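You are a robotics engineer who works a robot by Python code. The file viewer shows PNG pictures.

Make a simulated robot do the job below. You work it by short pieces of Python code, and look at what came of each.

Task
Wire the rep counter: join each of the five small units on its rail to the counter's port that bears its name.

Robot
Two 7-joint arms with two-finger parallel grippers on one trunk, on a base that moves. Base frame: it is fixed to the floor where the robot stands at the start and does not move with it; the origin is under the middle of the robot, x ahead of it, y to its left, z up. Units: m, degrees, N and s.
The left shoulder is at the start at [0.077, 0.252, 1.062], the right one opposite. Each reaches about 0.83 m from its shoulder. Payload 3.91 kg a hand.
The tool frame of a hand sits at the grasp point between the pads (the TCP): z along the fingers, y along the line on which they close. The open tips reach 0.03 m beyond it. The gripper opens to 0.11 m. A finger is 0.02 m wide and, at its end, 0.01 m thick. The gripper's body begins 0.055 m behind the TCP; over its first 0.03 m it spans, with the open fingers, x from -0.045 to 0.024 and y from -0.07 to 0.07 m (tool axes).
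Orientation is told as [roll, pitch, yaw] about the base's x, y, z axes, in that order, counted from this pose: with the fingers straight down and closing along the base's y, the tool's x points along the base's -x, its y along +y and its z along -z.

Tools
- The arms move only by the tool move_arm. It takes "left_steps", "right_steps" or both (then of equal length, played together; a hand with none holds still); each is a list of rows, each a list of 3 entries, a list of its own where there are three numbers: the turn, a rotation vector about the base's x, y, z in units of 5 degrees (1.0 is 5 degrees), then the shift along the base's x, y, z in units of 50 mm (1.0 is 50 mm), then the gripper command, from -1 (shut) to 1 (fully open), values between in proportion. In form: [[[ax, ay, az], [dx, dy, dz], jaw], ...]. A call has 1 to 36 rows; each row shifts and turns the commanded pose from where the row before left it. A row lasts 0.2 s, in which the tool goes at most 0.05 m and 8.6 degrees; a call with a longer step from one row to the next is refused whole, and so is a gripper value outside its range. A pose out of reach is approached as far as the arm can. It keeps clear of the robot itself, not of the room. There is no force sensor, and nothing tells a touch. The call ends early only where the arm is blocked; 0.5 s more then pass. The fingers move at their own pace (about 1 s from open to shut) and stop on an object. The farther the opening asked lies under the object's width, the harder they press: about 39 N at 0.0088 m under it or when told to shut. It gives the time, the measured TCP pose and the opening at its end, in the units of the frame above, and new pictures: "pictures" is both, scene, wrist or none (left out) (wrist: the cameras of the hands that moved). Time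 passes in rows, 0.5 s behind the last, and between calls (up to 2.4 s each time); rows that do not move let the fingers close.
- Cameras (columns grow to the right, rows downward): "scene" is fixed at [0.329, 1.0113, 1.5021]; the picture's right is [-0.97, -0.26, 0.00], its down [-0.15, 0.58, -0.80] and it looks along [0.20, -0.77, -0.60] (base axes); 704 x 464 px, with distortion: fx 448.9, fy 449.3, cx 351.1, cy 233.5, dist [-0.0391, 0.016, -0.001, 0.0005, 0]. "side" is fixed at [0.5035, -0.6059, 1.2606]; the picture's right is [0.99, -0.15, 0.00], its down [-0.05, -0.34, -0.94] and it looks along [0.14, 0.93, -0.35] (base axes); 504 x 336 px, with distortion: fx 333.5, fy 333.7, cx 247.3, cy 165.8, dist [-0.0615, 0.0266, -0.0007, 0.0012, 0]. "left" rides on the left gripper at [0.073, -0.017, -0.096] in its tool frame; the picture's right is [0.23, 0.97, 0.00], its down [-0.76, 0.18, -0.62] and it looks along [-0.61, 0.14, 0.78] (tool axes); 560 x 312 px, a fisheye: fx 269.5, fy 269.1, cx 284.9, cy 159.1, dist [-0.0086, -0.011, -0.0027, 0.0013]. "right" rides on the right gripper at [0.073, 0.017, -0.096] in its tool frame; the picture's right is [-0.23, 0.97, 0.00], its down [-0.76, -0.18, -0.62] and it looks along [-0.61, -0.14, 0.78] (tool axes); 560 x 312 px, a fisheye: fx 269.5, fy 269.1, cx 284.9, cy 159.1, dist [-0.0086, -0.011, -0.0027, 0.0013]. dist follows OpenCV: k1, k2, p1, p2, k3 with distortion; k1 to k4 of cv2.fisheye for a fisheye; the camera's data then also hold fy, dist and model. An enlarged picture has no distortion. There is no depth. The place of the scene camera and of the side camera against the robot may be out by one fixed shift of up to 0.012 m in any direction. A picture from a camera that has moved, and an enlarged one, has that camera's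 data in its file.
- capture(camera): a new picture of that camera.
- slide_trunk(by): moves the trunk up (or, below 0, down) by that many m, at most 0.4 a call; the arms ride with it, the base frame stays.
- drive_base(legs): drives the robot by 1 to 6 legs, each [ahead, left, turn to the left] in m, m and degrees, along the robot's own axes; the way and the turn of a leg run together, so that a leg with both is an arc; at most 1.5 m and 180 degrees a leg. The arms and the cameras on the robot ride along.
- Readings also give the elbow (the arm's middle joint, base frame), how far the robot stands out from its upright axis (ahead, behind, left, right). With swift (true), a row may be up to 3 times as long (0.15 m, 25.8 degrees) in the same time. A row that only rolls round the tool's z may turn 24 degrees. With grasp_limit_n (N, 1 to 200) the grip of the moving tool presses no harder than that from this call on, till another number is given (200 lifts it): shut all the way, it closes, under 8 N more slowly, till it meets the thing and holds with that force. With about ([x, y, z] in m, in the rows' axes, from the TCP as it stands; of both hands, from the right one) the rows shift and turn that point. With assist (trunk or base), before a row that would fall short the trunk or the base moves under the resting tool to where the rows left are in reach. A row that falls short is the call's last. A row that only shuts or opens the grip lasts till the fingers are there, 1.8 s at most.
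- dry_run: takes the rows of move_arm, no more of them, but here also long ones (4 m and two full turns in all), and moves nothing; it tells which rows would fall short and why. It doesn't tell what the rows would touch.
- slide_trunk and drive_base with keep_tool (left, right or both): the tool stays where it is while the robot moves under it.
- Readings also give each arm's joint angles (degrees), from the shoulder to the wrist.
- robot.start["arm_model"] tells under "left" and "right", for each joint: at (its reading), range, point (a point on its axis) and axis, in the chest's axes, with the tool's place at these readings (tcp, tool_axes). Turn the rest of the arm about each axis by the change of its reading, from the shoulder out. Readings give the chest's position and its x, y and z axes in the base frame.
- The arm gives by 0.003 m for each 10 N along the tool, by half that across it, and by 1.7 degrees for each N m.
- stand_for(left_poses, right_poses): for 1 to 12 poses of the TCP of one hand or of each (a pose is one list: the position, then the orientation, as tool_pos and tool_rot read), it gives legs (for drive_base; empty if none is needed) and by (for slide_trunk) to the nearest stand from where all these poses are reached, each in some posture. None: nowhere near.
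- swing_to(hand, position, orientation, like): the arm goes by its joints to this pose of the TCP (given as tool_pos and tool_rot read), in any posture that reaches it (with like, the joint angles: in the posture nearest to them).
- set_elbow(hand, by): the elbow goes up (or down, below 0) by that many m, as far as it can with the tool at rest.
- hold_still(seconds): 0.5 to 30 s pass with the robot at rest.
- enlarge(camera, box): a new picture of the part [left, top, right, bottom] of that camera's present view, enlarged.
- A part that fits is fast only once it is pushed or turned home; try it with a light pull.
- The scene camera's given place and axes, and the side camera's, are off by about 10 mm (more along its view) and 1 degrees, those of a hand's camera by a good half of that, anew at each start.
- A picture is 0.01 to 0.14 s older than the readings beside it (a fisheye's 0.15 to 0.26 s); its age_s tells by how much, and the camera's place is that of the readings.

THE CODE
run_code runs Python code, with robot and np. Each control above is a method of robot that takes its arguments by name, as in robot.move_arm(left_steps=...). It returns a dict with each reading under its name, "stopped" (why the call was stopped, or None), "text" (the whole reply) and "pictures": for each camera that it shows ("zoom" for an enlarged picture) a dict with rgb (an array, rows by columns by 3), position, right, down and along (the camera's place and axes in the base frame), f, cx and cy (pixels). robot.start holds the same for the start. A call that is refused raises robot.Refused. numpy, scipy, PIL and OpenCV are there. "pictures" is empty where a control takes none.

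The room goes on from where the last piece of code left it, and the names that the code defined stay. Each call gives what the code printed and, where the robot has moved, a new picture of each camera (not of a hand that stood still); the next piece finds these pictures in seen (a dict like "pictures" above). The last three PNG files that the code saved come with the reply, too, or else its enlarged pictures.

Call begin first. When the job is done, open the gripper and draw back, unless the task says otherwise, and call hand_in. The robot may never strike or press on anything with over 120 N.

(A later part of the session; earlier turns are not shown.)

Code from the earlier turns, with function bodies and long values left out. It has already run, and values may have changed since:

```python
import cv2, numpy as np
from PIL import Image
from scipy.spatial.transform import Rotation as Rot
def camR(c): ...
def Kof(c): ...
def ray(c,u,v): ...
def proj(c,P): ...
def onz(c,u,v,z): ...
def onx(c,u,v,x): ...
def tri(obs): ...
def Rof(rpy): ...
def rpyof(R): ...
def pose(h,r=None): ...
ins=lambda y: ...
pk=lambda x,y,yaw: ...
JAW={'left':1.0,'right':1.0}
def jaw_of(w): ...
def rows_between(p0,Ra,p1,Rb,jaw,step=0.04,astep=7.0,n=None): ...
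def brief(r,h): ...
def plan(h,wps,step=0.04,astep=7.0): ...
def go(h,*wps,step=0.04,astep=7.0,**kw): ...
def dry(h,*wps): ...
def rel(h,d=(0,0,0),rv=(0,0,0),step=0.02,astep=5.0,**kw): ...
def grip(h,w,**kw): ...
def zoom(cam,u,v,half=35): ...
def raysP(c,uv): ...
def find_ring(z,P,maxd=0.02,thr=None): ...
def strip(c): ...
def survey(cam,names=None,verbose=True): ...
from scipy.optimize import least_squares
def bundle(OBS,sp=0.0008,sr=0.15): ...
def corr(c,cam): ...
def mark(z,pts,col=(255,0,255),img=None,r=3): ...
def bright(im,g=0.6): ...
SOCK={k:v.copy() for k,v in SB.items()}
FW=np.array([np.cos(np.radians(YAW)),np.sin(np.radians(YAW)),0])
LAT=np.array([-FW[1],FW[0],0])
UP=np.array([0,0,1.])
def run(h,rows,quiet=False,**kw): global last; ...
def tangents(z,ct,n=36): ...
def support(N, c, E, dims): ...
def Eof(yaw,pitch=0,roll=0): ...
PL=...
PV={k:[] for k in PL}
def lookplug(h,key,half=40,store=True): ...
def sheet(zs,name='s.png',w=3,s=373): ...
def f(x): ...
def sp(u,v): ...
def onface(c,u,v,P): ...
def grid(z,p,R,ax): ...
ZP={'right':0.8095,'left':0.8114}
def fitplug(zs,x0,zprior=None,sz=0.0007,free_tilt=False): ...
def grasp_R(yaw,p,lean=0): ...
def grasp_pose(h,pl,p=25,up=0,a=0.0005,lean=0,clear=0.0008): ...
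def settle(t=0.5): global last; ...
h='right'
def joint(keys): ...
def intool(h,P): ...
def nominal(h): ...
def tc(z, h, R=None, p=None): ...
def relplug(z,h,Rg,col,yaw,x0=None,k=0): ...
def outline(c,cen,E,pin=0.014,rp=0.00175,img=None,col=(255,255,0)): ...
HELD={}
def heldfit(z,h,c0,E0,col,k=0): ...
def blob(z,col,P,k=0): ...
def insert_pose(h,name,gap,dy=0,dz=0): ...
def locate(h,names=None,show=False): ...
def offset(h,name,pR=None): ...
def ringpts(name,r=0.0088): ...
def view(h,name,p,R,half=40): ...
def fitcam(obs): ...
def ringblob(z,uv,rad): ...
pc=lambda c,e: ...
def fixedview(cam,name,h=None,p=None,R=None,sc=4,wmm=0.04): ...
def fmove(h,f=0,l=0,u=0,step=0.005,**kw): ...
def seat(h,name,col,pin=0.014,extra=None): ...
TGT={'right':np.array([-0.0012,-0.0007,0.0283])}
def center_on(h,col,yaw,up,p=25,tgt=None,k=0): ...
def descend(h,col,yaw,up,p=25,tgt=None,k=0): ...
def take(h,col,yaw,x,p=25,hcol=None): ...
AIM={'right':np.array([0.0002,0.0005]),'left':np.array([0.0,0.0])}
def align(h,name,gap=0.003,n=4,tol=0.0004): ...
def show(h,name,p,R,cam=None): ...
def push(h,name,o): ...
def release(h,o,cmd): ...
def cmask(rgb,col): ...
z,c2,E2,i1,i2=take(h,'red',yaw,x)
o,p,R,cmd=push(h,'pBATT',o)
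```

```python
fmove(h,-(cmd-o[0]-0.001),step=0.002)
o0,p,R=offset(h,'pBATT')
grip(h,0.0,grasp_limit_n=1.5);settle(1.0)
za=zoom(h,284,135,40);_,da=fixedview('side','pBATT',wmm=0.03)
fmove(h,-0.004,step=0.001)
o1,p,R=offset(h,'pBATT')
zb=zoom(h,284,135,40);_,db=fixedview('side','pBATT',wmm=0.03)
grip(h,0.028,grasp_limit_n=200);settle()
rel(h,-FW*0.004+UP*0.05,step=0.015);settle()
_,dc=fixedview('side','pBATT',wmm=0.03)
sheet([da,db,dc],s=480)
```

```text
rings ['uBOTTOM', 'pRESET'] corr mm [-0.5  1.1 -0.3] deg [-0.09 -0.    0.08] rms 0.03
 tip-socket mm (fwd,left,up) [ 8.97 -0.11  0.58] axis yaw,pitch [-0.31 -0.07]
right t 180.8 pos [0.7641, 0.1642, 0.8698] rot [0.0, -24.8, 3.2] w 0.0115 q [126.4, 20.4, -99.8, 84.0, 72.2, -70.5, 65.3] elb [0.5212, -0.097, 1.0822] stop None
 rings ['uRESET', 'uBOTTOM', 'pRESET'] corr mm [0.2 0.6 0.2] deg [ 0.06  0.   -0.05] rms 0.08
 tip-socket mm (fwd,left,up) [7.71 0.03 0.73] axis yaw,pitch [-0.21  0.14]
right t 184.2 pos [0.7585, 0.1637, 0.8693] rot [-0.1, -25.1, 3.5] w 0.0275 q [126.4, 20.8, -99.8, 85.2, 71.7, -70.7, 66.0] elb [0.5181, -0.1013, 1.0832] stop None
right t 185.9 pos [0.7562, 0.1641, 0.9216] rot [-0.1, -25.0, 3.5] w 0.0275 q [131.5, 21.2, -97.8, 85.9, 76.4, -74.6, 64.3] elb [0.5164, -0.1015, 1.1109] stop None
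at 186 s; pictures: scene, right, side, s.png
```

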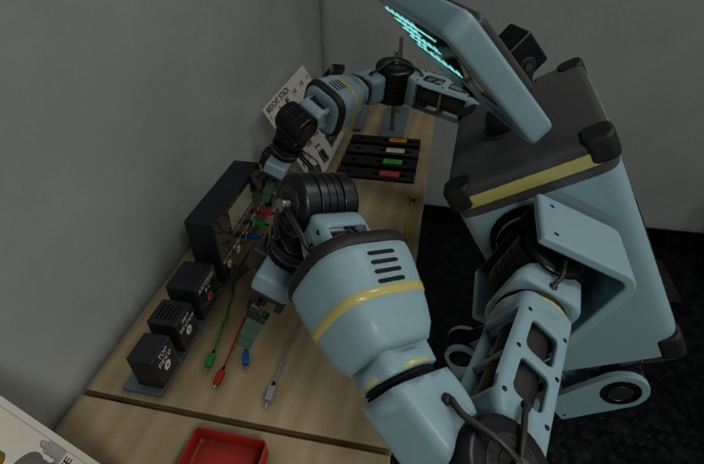

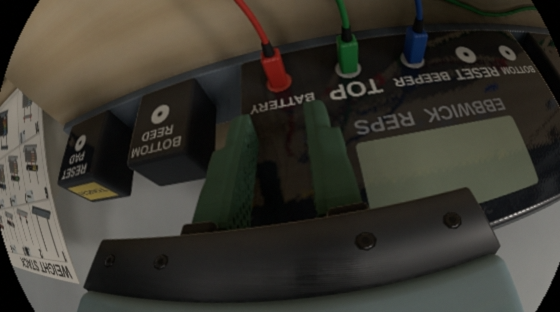

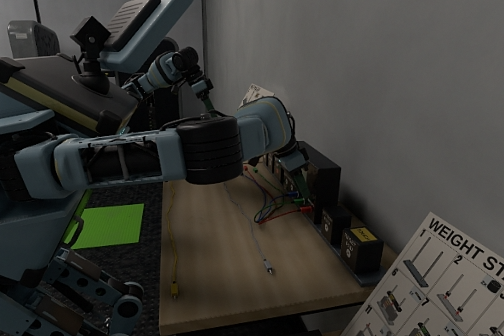

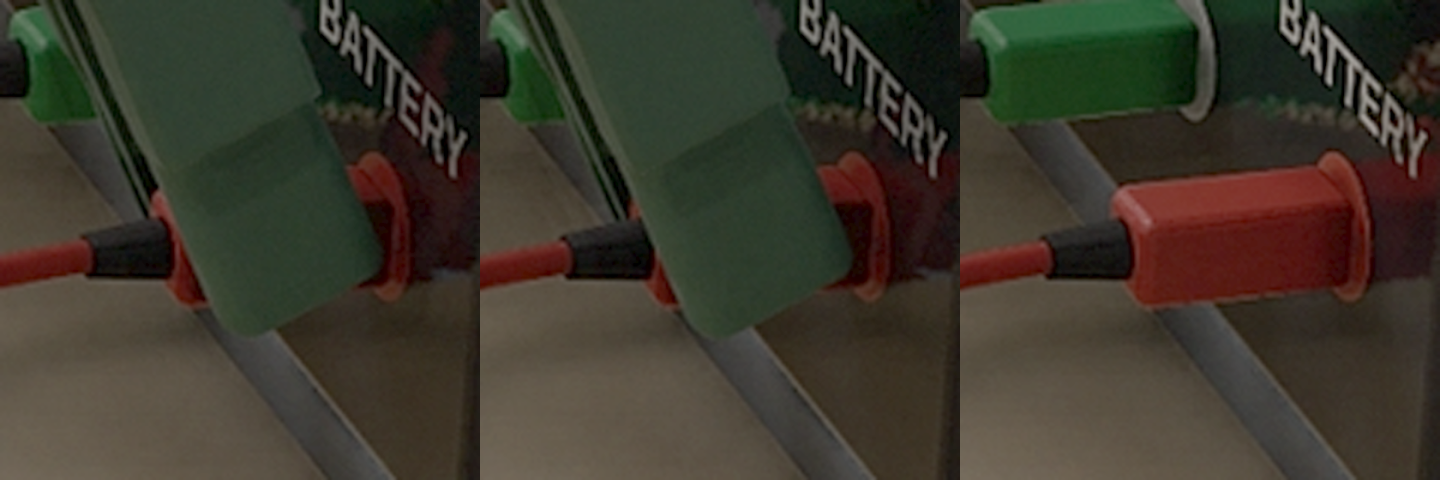

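```python
key=('grey',-1);PL[key]=[0.636,-0.012,0.8076,-86.4]
go(h,[0.71,0.15,0.97,0,-25,3.6],[0.66,0.06,0.97,0,-25,-45],grasp_pose(h,PL[key],up=0.05));settle()
c=corr(robot.capture(camera=h)['pictures'][h],h);u,v=proj(c,PL[key][:3]);z=corr(zoom(h,u,v,35),h)
m=cmask(z['rgb'],'grey')
print(z['rgb'][280,280],z['rgb'][100,100],z['rgb'][280,420])
sheet([z,np.dstack([m*255]*3)],s=500)
```

```text
right t 189.9 pos [0.6369, -0.0003, 0.8812] rot [-0.1, -24.7, -86.3] w 0.0275 q [132.4, 36.4, -105.0, 103.7, 84.5, -101.4, 152.0] elb [0.4808, -0.1862, 1.1079] stop None
[81 82 81] [92 80 60] [56 48 34]
at 190 s; pictures: scene, right, side, s.png
```

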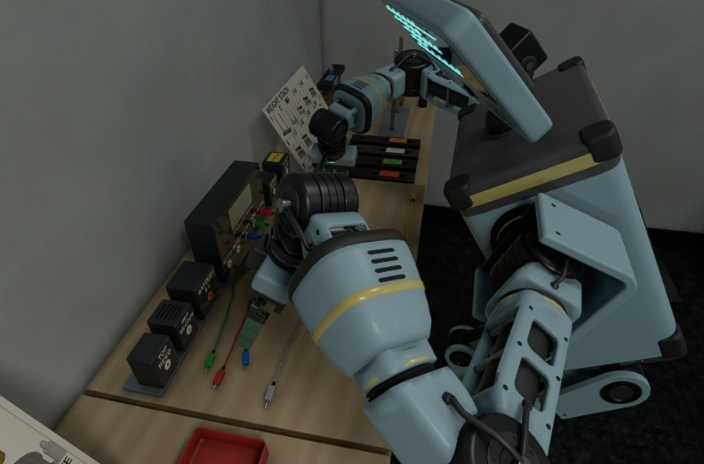

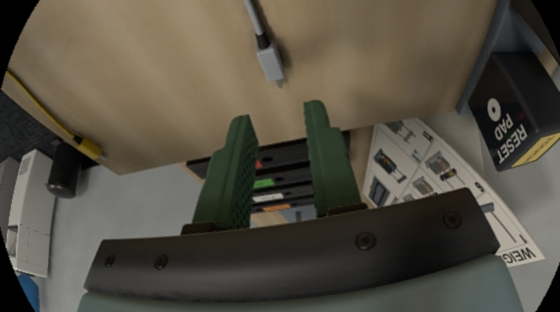

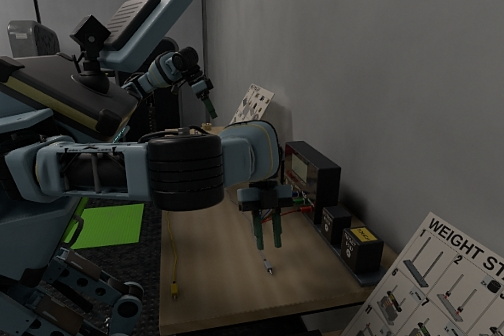

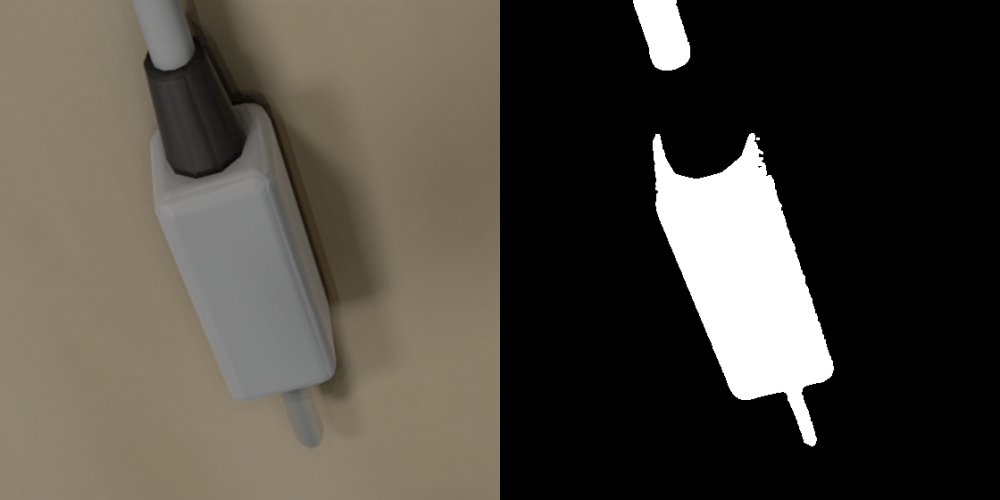

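```python
_cm2=cmask
GT={'v':0.77}
def cmask(rgb,col):
    if col!='grey': return _cm2(rgb,col)
    im=cv2.GaussianBlur(rgb,(0,0),1.0).astype(np.float32)+1;r,g,b=im[...,0],im[...,1],im[...,2]
    m=((b>GT['v']*r)&(b<1.3*r)&(b>27)&(g<1.16*r)&(g<1.3*b)).astype(np.uint8)
    m=cv2.morphologyEx(m,cv2.MORPH_OPEN,np.ones((3,3),np.uint8))
    op=cv2.morphologyEx(m,cv2.MORPH_OPEN,cv2.getStructuringElement(cv2.MORPH_ELLIPSE,(61,61)))
    if op.any():
        vc=np.nonzero(op)[0].mean();res=m&(1-cv2.dilate(op,np.ones((3,3),np.uint8)))
        n,lab,st,ce=cv2.connectedComponentsWithStats(res)
        for i in range(1,n):
            if ce[i][1]>vc and st[i,3]>18 and st[i,4]>250: m[lab==i]=0
    return m
z['ct']=blob(z,'grey',np.array(PL[key][:3]));x,e=fitplug([z],PL[key]);print(x,e)
PL[key]=[*x[:2],0.8076,x[3]];yaw=x[3]
go(h,grasp_pose(h,PL[key],up=0.02),step=0.02);settle()
d,x,c=center_on(h,'grey',yaw,0.02)
sheet([z,c,outline(c,x[:3],Eof(x[3]))],s=450)
```

```text
[  0.6352  -0.0099   0.809  -84.9034   0.0015   0.0015] 0.5241432589689453
right t 191.1 pos [0.6329, 0.0013, 0.8534] rot [0.1, -25.2, -85.4] w 0.0275 q [129.6, 36.0, -106.2, 104.2, 81.5, -99.6, 153.0] elb [0.4843, -0.1851, 1.0914] stop None
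 plug rel mm [ -1.63   1.22 -20.92] dyaw 0.62 rms 0.77
at 192 s; pictures: scene, right, side, s.png
```

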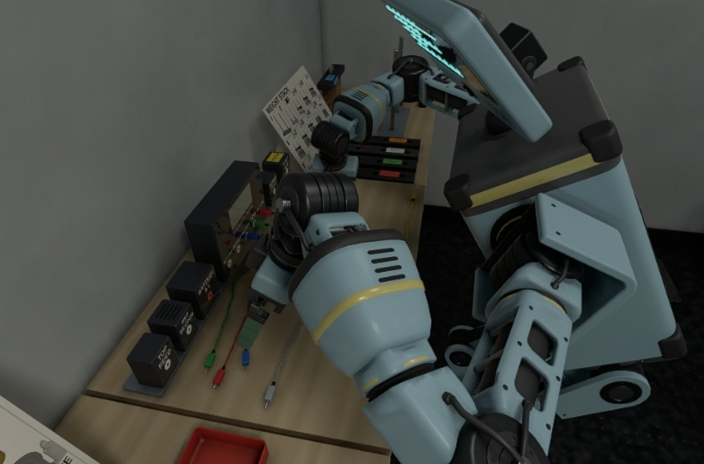

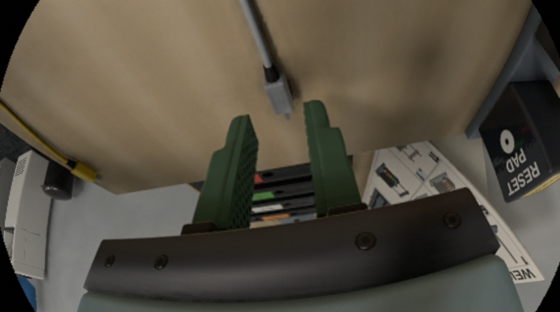

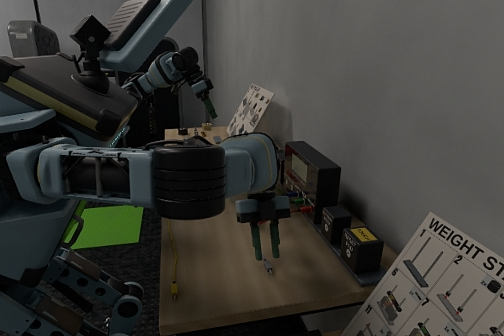

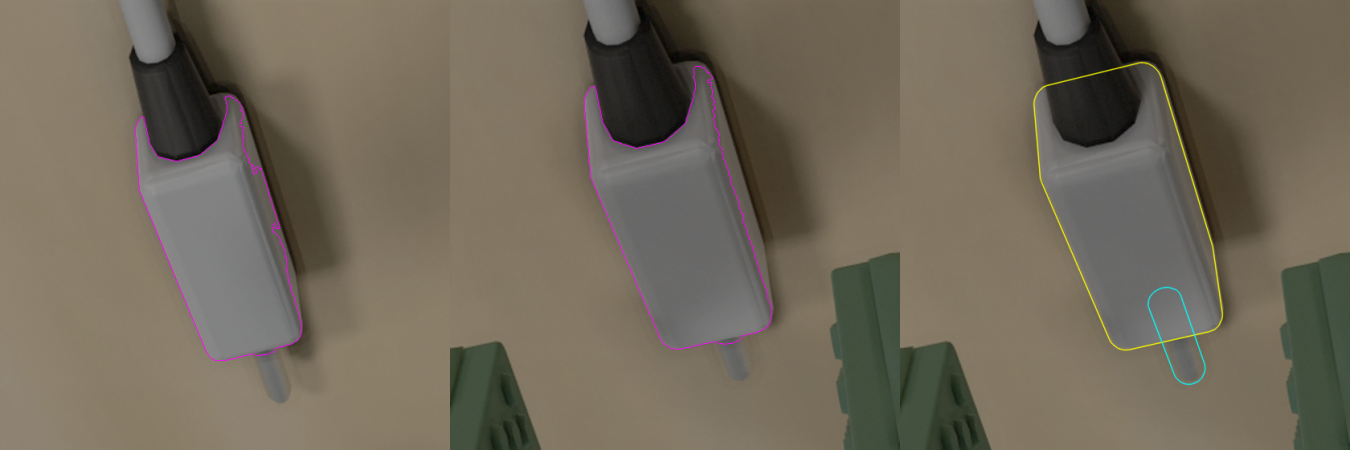

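```python
x,c=descend(h,'grey',yaw,0.02);print(pose(h)[0])
i0=outline(c,x[:3],Eof(x[3]))
z,c2,E2,i1,i2=take(h,'grey',yaw,x)
sheet([c,i0,i1,i2],w=4,s=380)
```

```text
plug rel mm [ -1.85   1.27 -20.76] dyaw 0.54 rms 0.57
 plug rel mm [-0.11  0.07 -3.6 ] dyaw 0.74 rms 0.79
 plug rel mm [-0.01 -0.05  0.06] dyaw 0.83 rms 0.79
[0.6341 0.0021 0.833 ]
right t 195.5 pos [0.6341, 0.0021, 0.8331] rot [0.1, -25.2, -85.4] w 0.0107 q [127.2, 35.4, -106.8, 103.4, 79.5, -98.0, 153.4] elb [0.4862, -0.1796, 1.0816] stop None
right t 197.1 pos [0.6345, 0.0039, 0.8722] rot [0.1, -25.1, -85.3] w 0.0106 q [130.3, 36.1, -104.0, 104.2, 82.6, -101.8, 152.3] elb [0.4818, -0.1834, 1.0935] stop None
held shift mm [-0.1685 -0.2109  0.4789] pitch -0.2 n 38 rms 0.072
[-0.0014 -0.0012  0.0287]
at 198 s; pictures: scene, right, side, s.png
```

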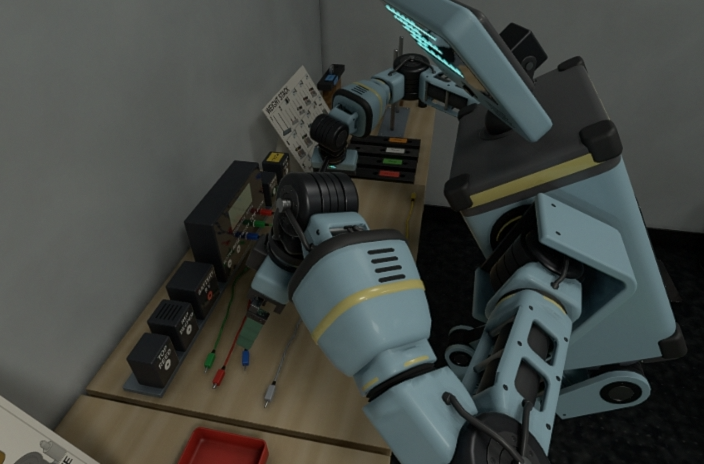

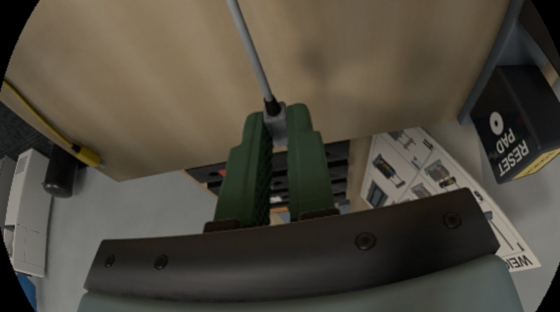

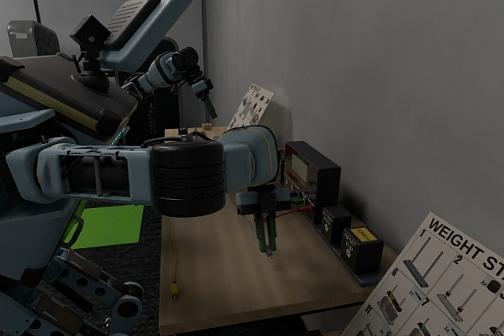

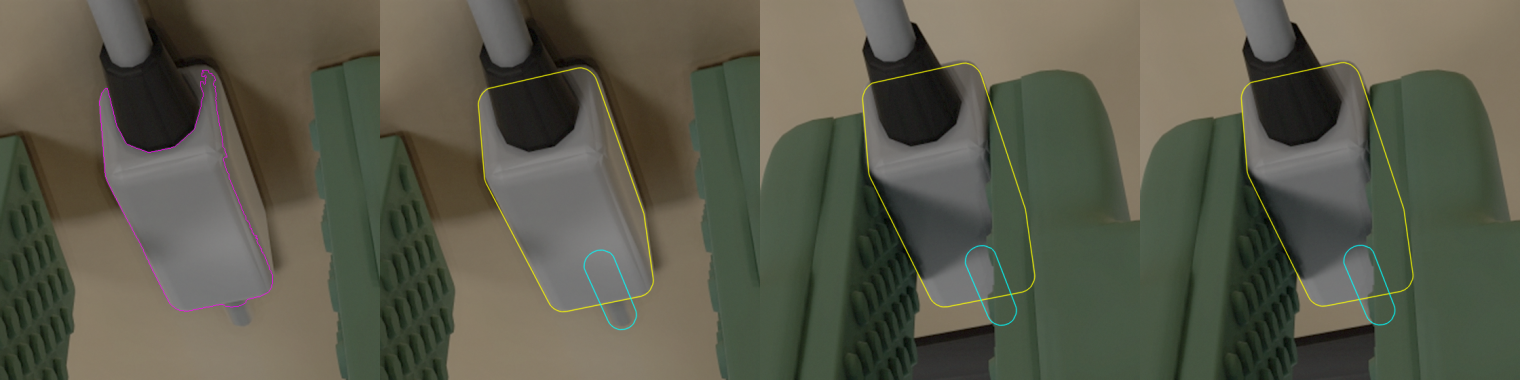

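```python
from scipy.ndimage import map_coordinates
def ring_edges(c,name,w=0.0025):
    im=cv2.GaussianBlur(c['rgb'],(0,0),0.8).astype(np.float32);out=[]
    rs=np.linspace(0.009-w,0.009+w,51);red='BATT' in name
    for a in np.arange(72)*np.pi/36:
        e=np.cos(a)*LAT+np.sin(a)*UP;uv=proj(c,SOCK[name]+rs[:,None]*e)
        if uv.min()<1 or uv.max()>557: continue
        pr=np.array([map_coordinates(im[...,i],[uv[:,1],uv[:,0]],order=1) for i in range(3)]).T
        s=pr[:,0] if red else pr.mean(1);g=s[:-4]-s[4:];i=int(np.argmax(g[3:-3]))+5
        ins=pr[max(0,i-8):i-3].mean(0);ou=pr[i+4:i+9].mean(0)
        if red: ok=ins[0]>2*ins[1] and ins[0]>45 and ou[0]<0.55*ins[0] and ins[1]>0.2*ins[0]
        else: ok=ins.min()>0.72*ins.max() and ins.mean()>45 and ou.mean()<0.55*ins.mean()
        if ou[1]>1.25*ou[0] and ou[1]>1.2*ou[2]: ok=False
        if not ok: continue
        mid=0.5*((ins[0]+ou[0]) if red else (ins.mean()+ou.mean()));j=i-3
        while j<i+4 and s[j+1]>mid: j+=1
        t=np.clip((s[j]-mid)/max(s[j]-s[j+1],1e-3),0,1);out.append(uv[j]+t*(uv[j+1]-uv[j]))
    return np.array(out).reshape(-1,2)
DBG=[]
def locate(h,names=None,maxd=0.26):
    c=robot.capture(camera=h)['pictures'][h];cc=corr(c,h);t=tc(c,h)
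    Rp=camR(cc).T@camR(t);pp=cc['position']-Rp@t['position'];Z={}
    for k in (names or SOCK):
        u,v=proj(cc,SOCK[k])
        if not(25<u<535 and 15<v<195) or np.linalg.norm(SOCK[k]-cc['position'])>maxd: continue
        Z[k]=zoom(h,u,v,35)
    x=np.zeros(7)
    for w in(0.003,0.002,0.0015):
        R=Rot.from_rotvec(x[3:6]).as_matrix()@Rp;p=pp+x[:3];obs=[];DBG.clear()
        for k,z in Z.items():
            uv=ring_edges(tc(z,h,R,p),k,w)
            if len(uv)>=14: obs.append((k,raysP(tc(z,h),uv)))
            DBG.append((z,uv))
        def f(x):
            R=Rot.from_rotvec(x[3:6]).as_matrix()@Rp;o=pp+x[:3]+R@t['position'];res=[x[:3]/0.0012,x[3:6]/np.radians(0.2),[x[6]/0.0001]]
            for k,d in obs:
                d=d@R.T;X=o+d*(((SOCK[k]-o)@FW)/(d@FW))[:,None];res.append((np.linalg.norm(X-SOCK[k],axis=1)-0.009-x[6])/0.0003)
            return np.concatenate(res)
        x=least_squares(f,x,x_scale=0.001,loss='cauchy' if w<0.003 else 'soft_l1').x
    R=Rot.from_rotvec(x[3:6]).as_matrix()@Rp;p=pp+x[:3]
    print(' rings',{o[0]:len(o[1]) for o in obs},'corr mm',(x[:3]*1000).round(1),'dr',round(x[6]*1000,2),'mad',np.median(np.abs(f(x)[7:])*0.3).round(2) if obs else None)
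    return p,R
def dbg():
    ims=[]
    for z,uv in DBG:
        im=bright(z['rgb']).copy()
        for q in uv: cv2.circle(im,(int(q[0]),int(q[1])),2,(255,0,255),-1)
        ims.append(im)
    sheet(ims,'d.png',w=4,s=350)
go(h,[0.65,-0.01,0.90,0,-25,-60],[0.69,-0.04,0.90,0,-25,-10],insert_pose(h,'uRESET',0.04,dz=0.02),insert_pose(h,'uRESET',0.010),step=0.02,astep=6);settle()
o,p,R=offset(h,'uRESET');dbg();z=show(h,'uRESET',p,R)
```

```text
right t 201.9 pos [0.7541, -0.0457, 0.8697] rot [-0.1, -24.6, 3.9] w 0.0109 q [128.6, 48.9, -104.1, 94.1, 75.9, -62.8, 46.5] elb [0.4361, -0.243, 1.0882] stop None
 rings {'uRESET': 29, 'uBOTTOM': 72, 'pBATT': 45} corr mm [-0.6  0.9 -0.2] dr 0.05 mad 0.02
 tip-socket mm (fwd,left,up) [-10.02   1.21  -0.37] axis yaw,pitch [-0.06 -0.54]
at 202 s; pictures: scene, right, side, d.png, s.png
```

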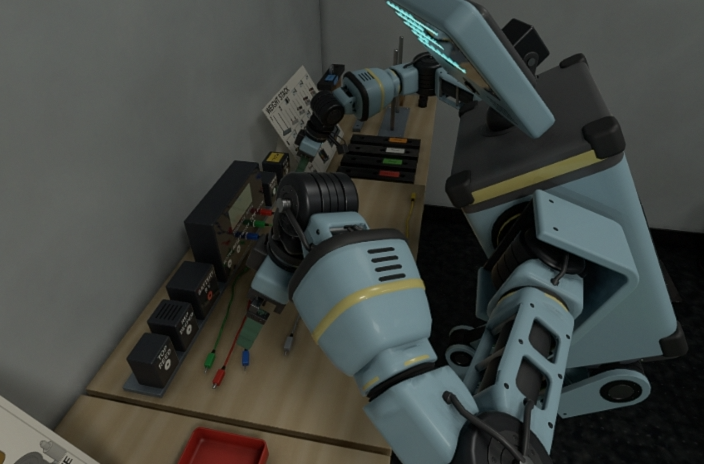

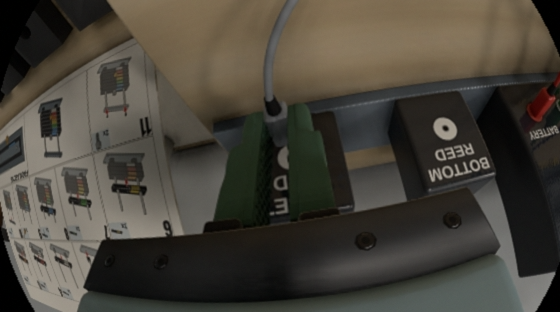

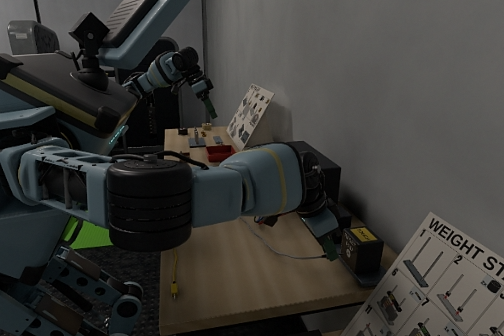

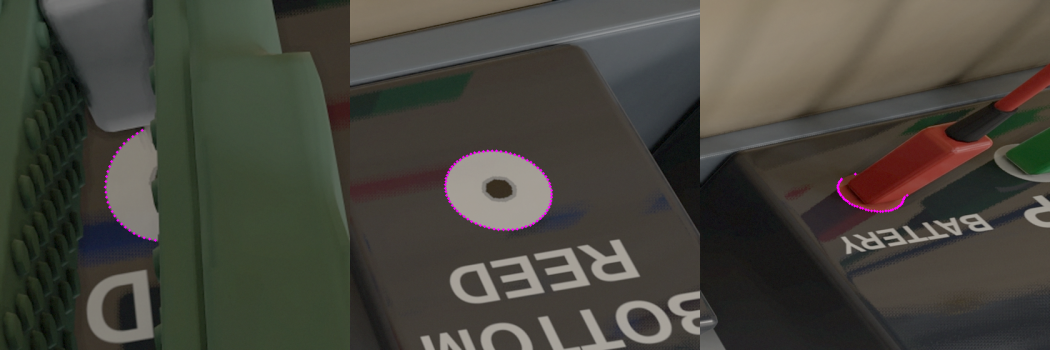

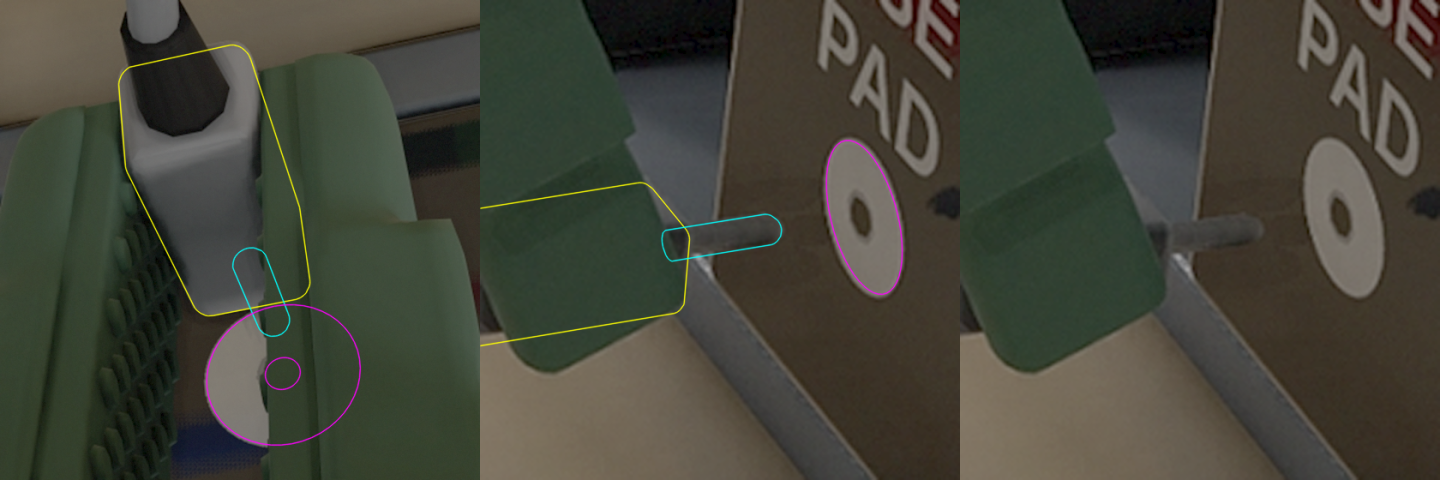

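```python
AIM['right']=np.array([0.0,0.0003])
o,p,R=align(h,'uRESET',n=5)
if np.abs(o[1:]-AIM[h]).max()<0.0007: o,p,R,cmd=push(h,'uRESET',o)
z=show(h,'uRESET',p,R)
```

```text
rings {'uRESET': 29, 'uBOTTOM': 72, 'pBATT': 43} corr mm [-0.6  0.9 -0.2] dr 0.05 mad 0.02
 tip-socket mm (fwd,left,up) [-10.01   1.21  -0.38] axis yaw,pitch [-0.06 -0.54]
 rings {'uRESET': 21, 'uBOTTOM': 72} corr mm [0.6 0.9 0.2] dr 0.06 mad 0.01
 tip-socket mm (fwd,left,up) [-3.16 -0.34 -0.27] axis yaw,pitch [ 0.12 -0.45]
 rings {'uRESET': 19, 'uBOTTOM': 72} corr mm [-0.3  0.4 -0.8] dr 0.06 mad 0.01
 tip-socket mm (fwd,left,up) [-3.32 -0.37  0.71] axis yaw,pitch [ 0.04 -0.45]
 rings {'uRESET': 22, 'uBOTTOM': 72} corr mm [ 0.5  0.9 -1.6] dr 0.06 mad 0.01
 tip-socket mm (fwd,left,up) [-3.49  0.66  0.62] axis yaw,pitch [ 0.08 -0.53]
 rings {'uRESET': 19, 'uBOTTOM': 72} corr mm [-0.   2.  -0.5] dr 0.06 mad 0.01
 tip-socket mm (fwd,left,up) [-3.27 -0.38  0.54] axis yaw,pitch [ 0.05 -0.44]
 rings {'uRESET': 19, 'uBOTTOM': 72} corr mm [-0.4  1.2 -1.4] dr 0.06 mad 0.01
 tip-socket mm (fwd,left,up) [3.31 0.11 0.26] axis yaw,pitch [ 0.1  -0.74]
 rings {'uRESET': 15, 'uBOTTOM': 72} corr mm [-0.1  0.9 -1.5] dr 0.07 mad 0.01
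 tip-socket mm (fwd,left,up) [7.15 0.09 0.23] axis yaw,pitch [ 0.09 -0.68]
  cmd 7.5
 rings {'uRESET': 15, 'uBOTTOM': 72} corr mm [-1.2  0.7 -1.5] dr 0.07 mad 0.01
 tip-socket mm (fwd,left,up) [8.53 0.03 0.21] axis yaw,pitch [ 0.12 -1.22]
  cmd 11.5
 rings {'uBOTTOM': 72} corr mm [ 0.2 -0.1 -0.9] dr 0.12 mad 0.01
 tip-socket mm (fwd,left,up) [ 8.41 -0.45  0.59] axis yaw,pitch [ 0.08 -1.32]
  cmd 14.0
 rings {'uBOTTOM': 72} corr mm [0.2 0.5 0.1] dr 0.06 mad 0.01
 tip-socket mm (fwd,left,up) [12.9   0.08  0.1 ] axis yaw,pitch [ 0.05 -1.04]
  cmd 16.5
 rings {'uBOTTOM': 72} corr mm [-0.   0.2 -0.7] dr 0.06 mad 0.01
 tip-socket mm (fwd,left,up) [13.71  0.05  0.28] axis yaw,pitch [ 0.01 -1.24]
  cmd 19.0
 rings {'uBOTTOM': 72} corr mm [ 0.2 -0.1 -0.2] dr 0.02 mad 0.01
 tip-socket mm (fwd,left,up) [14.24  0.45 -0.13] axis yaw,pitch [-0.1  -1.45]
  cmd 21.5
LAG
at 215 s; pictures: scene, right, side, s.png
```

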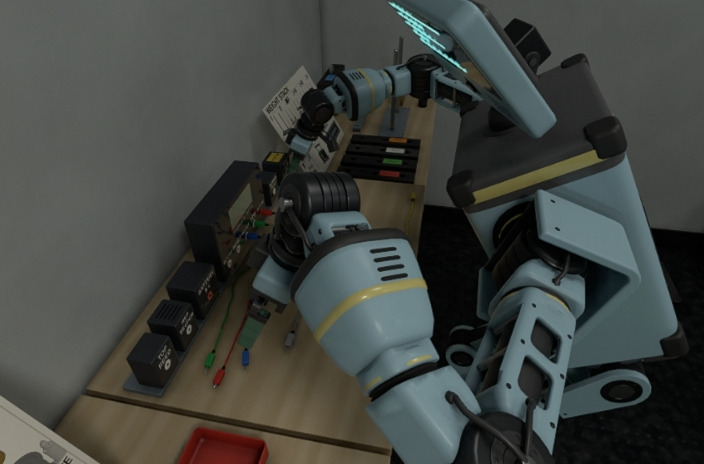

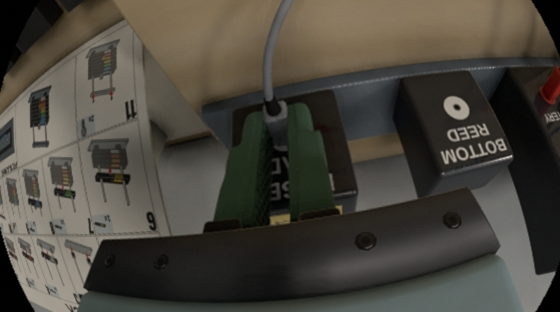

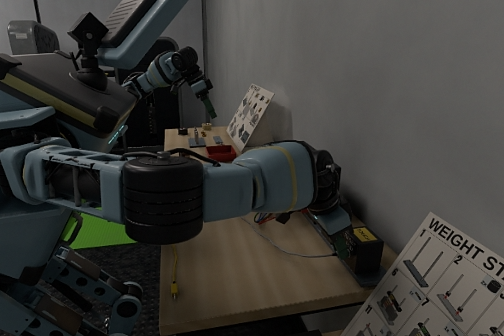

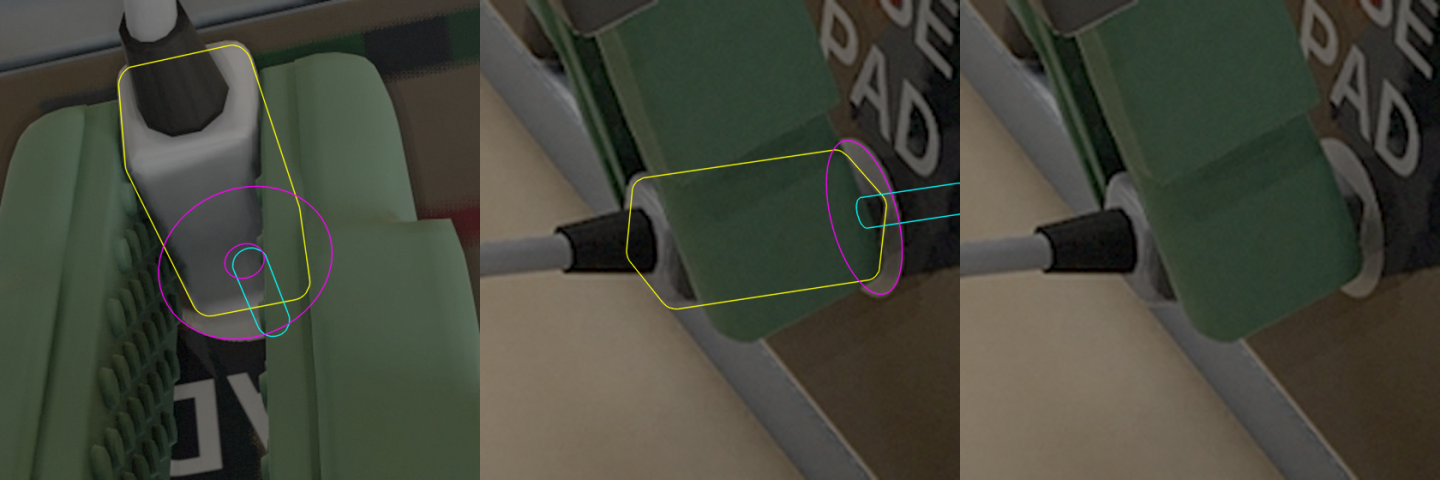

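```python
release(h,o,cmd)
_,d1=fixedview('side','uRESET',wmm=0.035)
go(h,[0.70,-0.04,0.96,0,-25,3.6],[0.58,-0.06,1.02,0,-25,0])
h='left';JAW[h]=jaw_of(0.028)
go(h,[0.62,0.56,0.97,0,-10,45],[0.64,0.53,0.93,0,-5,90]);settle()
sheet([d1],s=450)
```

```text
right t 217.4 pos [0.781, -0.0442, 0.8708] rot [0.0, -24.7, 3.7] w 0.0276 q [127.2, 45.4, -102.5, 87.0, 77.6, -62.5, 42.6] elb [0.4515, -0.2266, 1.0862] stop None
right t 219.1 pos [0.7728, -0.0459, 0.9214] rot [0.0, -24.7, 3.7] w 0.0276 q [131.9, 47.1, -99.0, 89.5, 80.5, -69.2, 41.6] elb [0.4428, -0.2341, 1.1022] stop None
right t 221.5 pos [0.5769, -0.0598, 1.0205] rot [-0.1, -25.0, 0.3] w 0.0276 q [146.9, 69.5, -91.7, 129.5, 88.6, -88.5, 59.9] elb [0.3295, -0.3113, 1.1247] stop None
left t 224.6 pos [0.6413, 0.5292, 0.9319] rot [-0.4, -4.7, 90.2] w 0.0278 q [126.4, 51.2, -86.4, 102.5, 91.1, -99.7, 141.2] elb [0.4273, 0.733, 1.0864] stop None
at 225 s; pictures: scene, right, left, side, s.png
```

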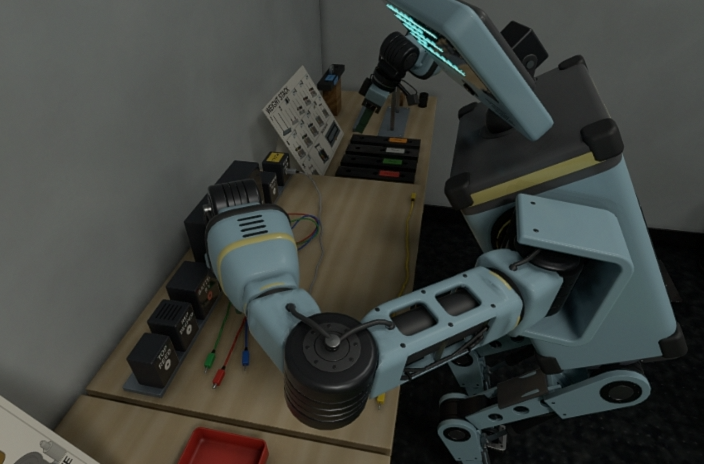

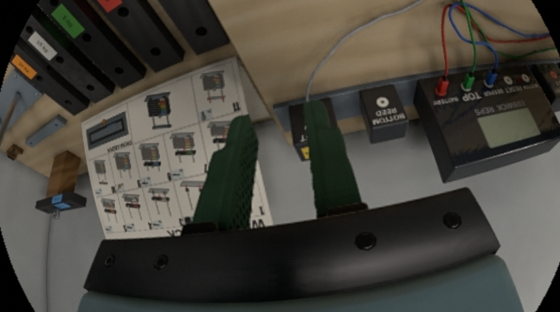

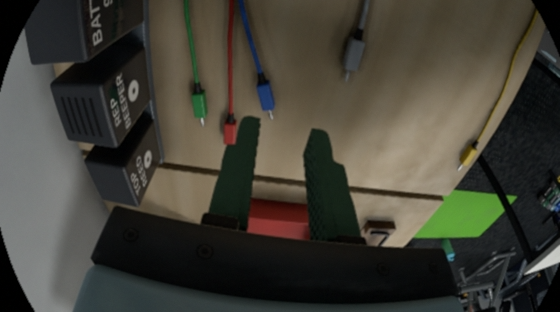

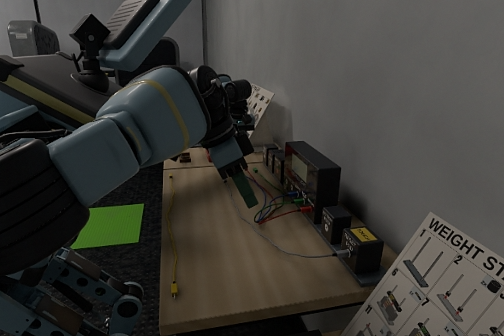

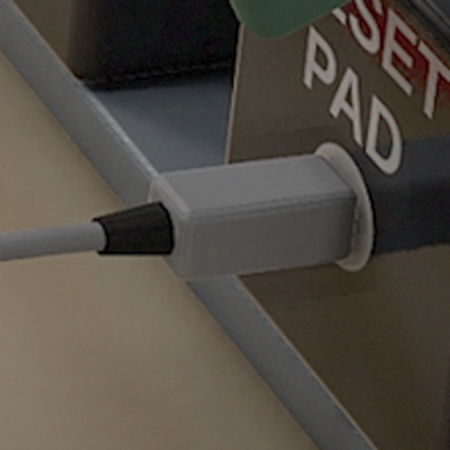

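```python
c=corr(seen['left'],'left');zs=[]
for col,uv in [('green',(199,104)),('red',(230,132)),('blue',(265,96)),('grey',(353,54))]:
    key=(col,1);PL[key]=[*onz(c,*uv,0.8114),92];PV[key]=[]
    z=lookplug(h,key,half=35);zs.append(z)
    try:
        x,e=fitplug([z],PL[key],ZP[h]);print(key,x,e);PL[key]=[*x[:4]]
    except Exception as ex: print(key,PL[key],ex)
sheet(zs,w=4,s=300)
JAW[h]=1.0
go(h,[0.60,0.48,1.02,0,0,45],[0.58,0.36,1.05,0,15,0]);settle()
z=robot.enlarge(camera=h,box=[100,10,460,210])['pictures']['zoom'];Image.fromarray(cv2.resize(bright(z['rgb']),(900,900))).save('o.png')
```

```text
('green', 1) [ 0.7148  0.5826  0.8097 99.103   0.0008  0.0022] 1.2109614310507504
('red', 1) [ 0.6819  0.6121  0.8076 93.1706  0.0028 -0.0021] 2.106843794723763
('blue', 1) [  0.6533   0.5608   0.8096 112.8867   0.0012   0.0013] 0.5560174625915116
('grey', 1) [ 0.5891  0.5021  0.8095 94.2742  0.0003  0.0018] 0.6993653807144015
left t 228.4 pos [0.5797, 0.3602, 1.0503] rot [0.0, 15.0, -0.7] w 0.11 q [141.7, 28.5, -87.7, 93.6, 122.4, -105.9, 69.7] elb [0.4865, 0.6278, 1.1694] stop None
at 229 s; pictures: scene, left, side, s.png, o.png
```

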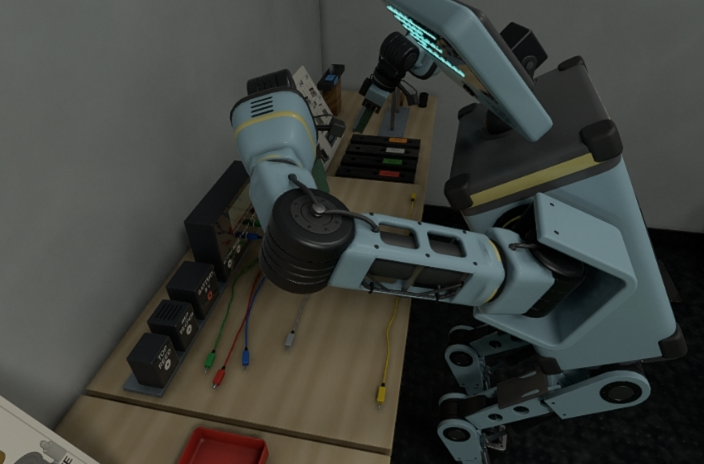

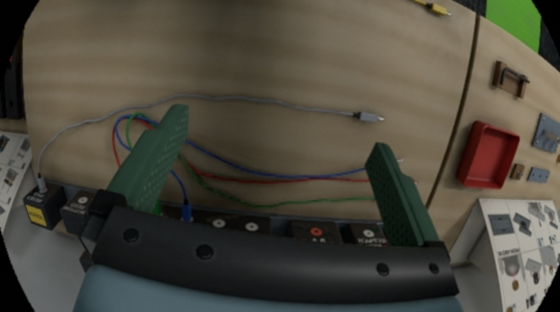

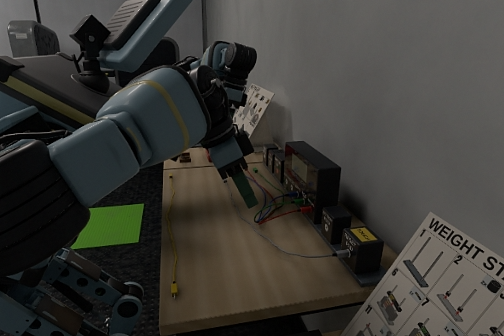

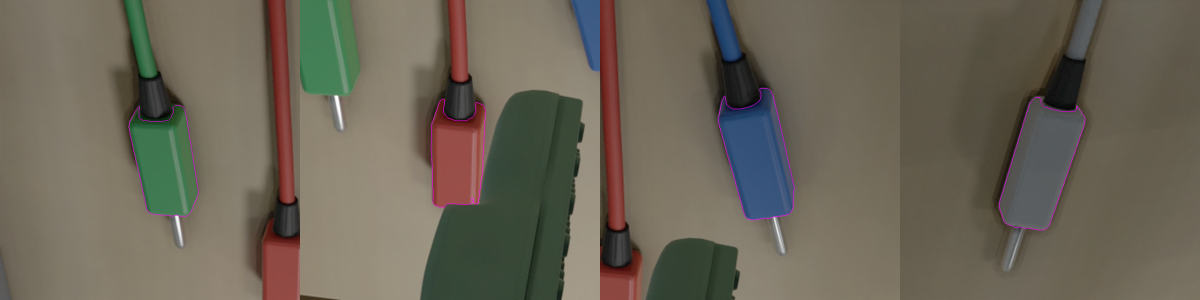

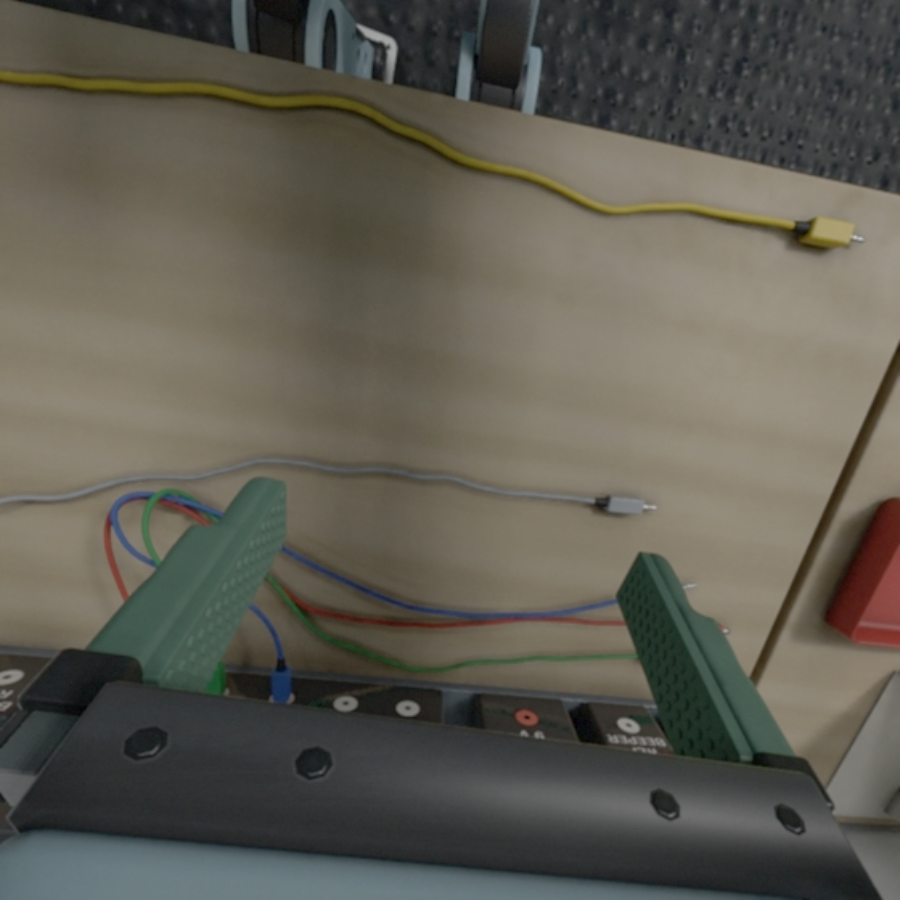

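```python
ZP['left']=0.8097;TGT['left']=np.array([-0.0012,0.0,0.0270])
key=('red',1);PL[key]=[0.6822,0.612,0.8097,93.2];JAW[h]=jaw_of(0.023)
go(h,[0.63,0.50,1.0,0,-10,45],[0.67,0.59,0.93,0,-25,93],grasp_pose(h,PL[key],up=0.04));settle()
z=lookplug(h,key,half=35);x,e=fitplug([z],PL[key]);print(x,e);PL[key]=[*x[:2],0.8097,x[3]];yaw=x[3]
go(h,grasp_pose(h,PL[key],up=0.02),step=0.01);settle()
d,x,c=center_on(h,'red',yaw,0.02)
sheet([z,outline(c,x[:3],Eof(x[3]),0.01,0.00275)],s=480)
```

```text
left t 233.0 pos [0.6825, 0.5997, 0.8749] rot [0.0, -25.1, 93.4] w 0.0238 q [132.5, 44.3, -110.1, 90.4, 80.9, -96.2, 137.9] elb [0.4487, 0.7065, 1.1094] stop None
[ 0.6828  0.6114  0.8078 94.0336 -0.0012 -0.0002] 0.297793522880507
left t 234.6 pos [0.6837, 0.5998, 0.8529] rot [-0.1, -25.1, 93.8] w 0.0238 q [131.9, 44.3, -110.4, 90.5, 80.2, -95.2, 138.9] elb [0.4545, 0.7061, 1.0931] stop None
 plug rel mm [ -1.52   1.37 -20.27] dyaw 0.11 rms 0.31
at 235 s; pictures: scene, left, side, s.png
```

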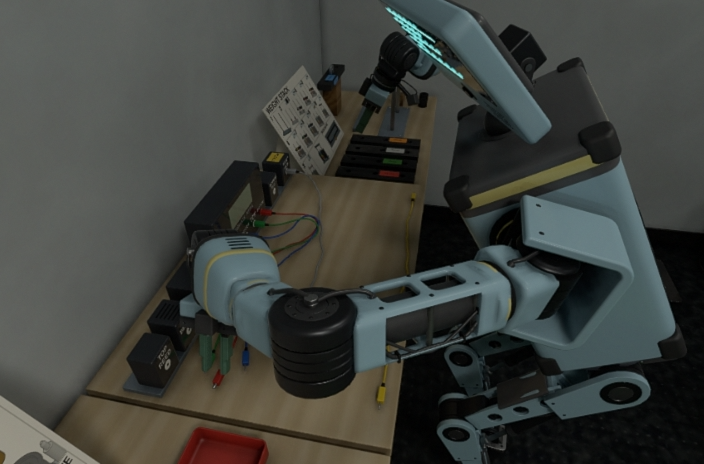

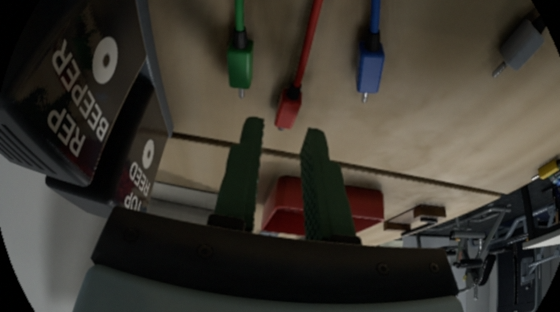

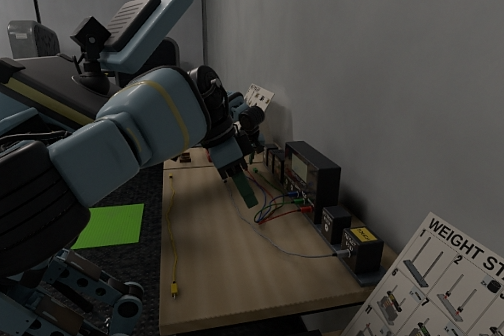

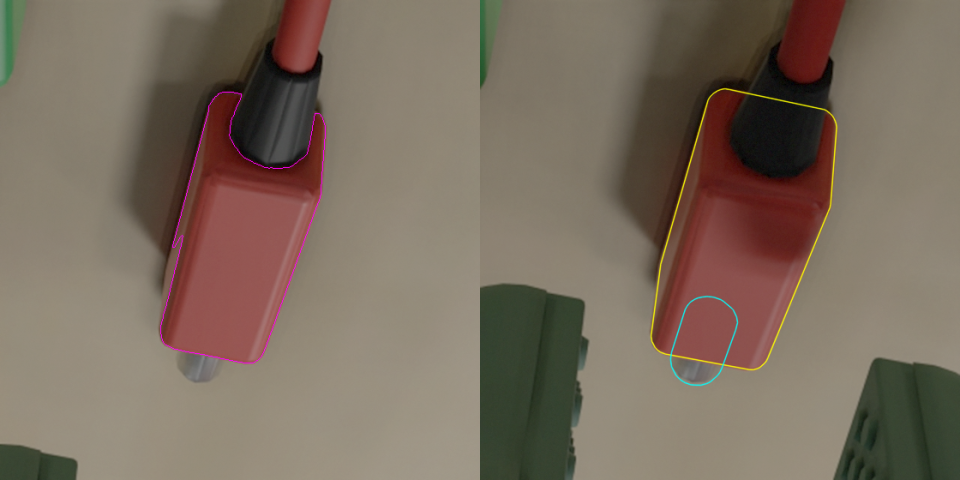

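```python
x,c=descend(h,'red',yaw,0.02);print(pose(h)[0])
z=zoom(h,284,135,50)
sheet([outline(c,x[:3],Eof(x[3]),0.01,0.00275),z],s=520)
```

```text
plug rel mm [ -1.54   1.37 -20.25] dyaw 0.12 rms 0.31
 plug rel mm [-0.91  0.29 -2.37] dyaw -0.0 rms 1.28
 plug rel mm [-1.14 -0.41  0.94] dyaw 0.63 rms 6.95
[0.6835 0.5976 0.8318]
at 238 s; pictures: scene, left, side, s.png
```

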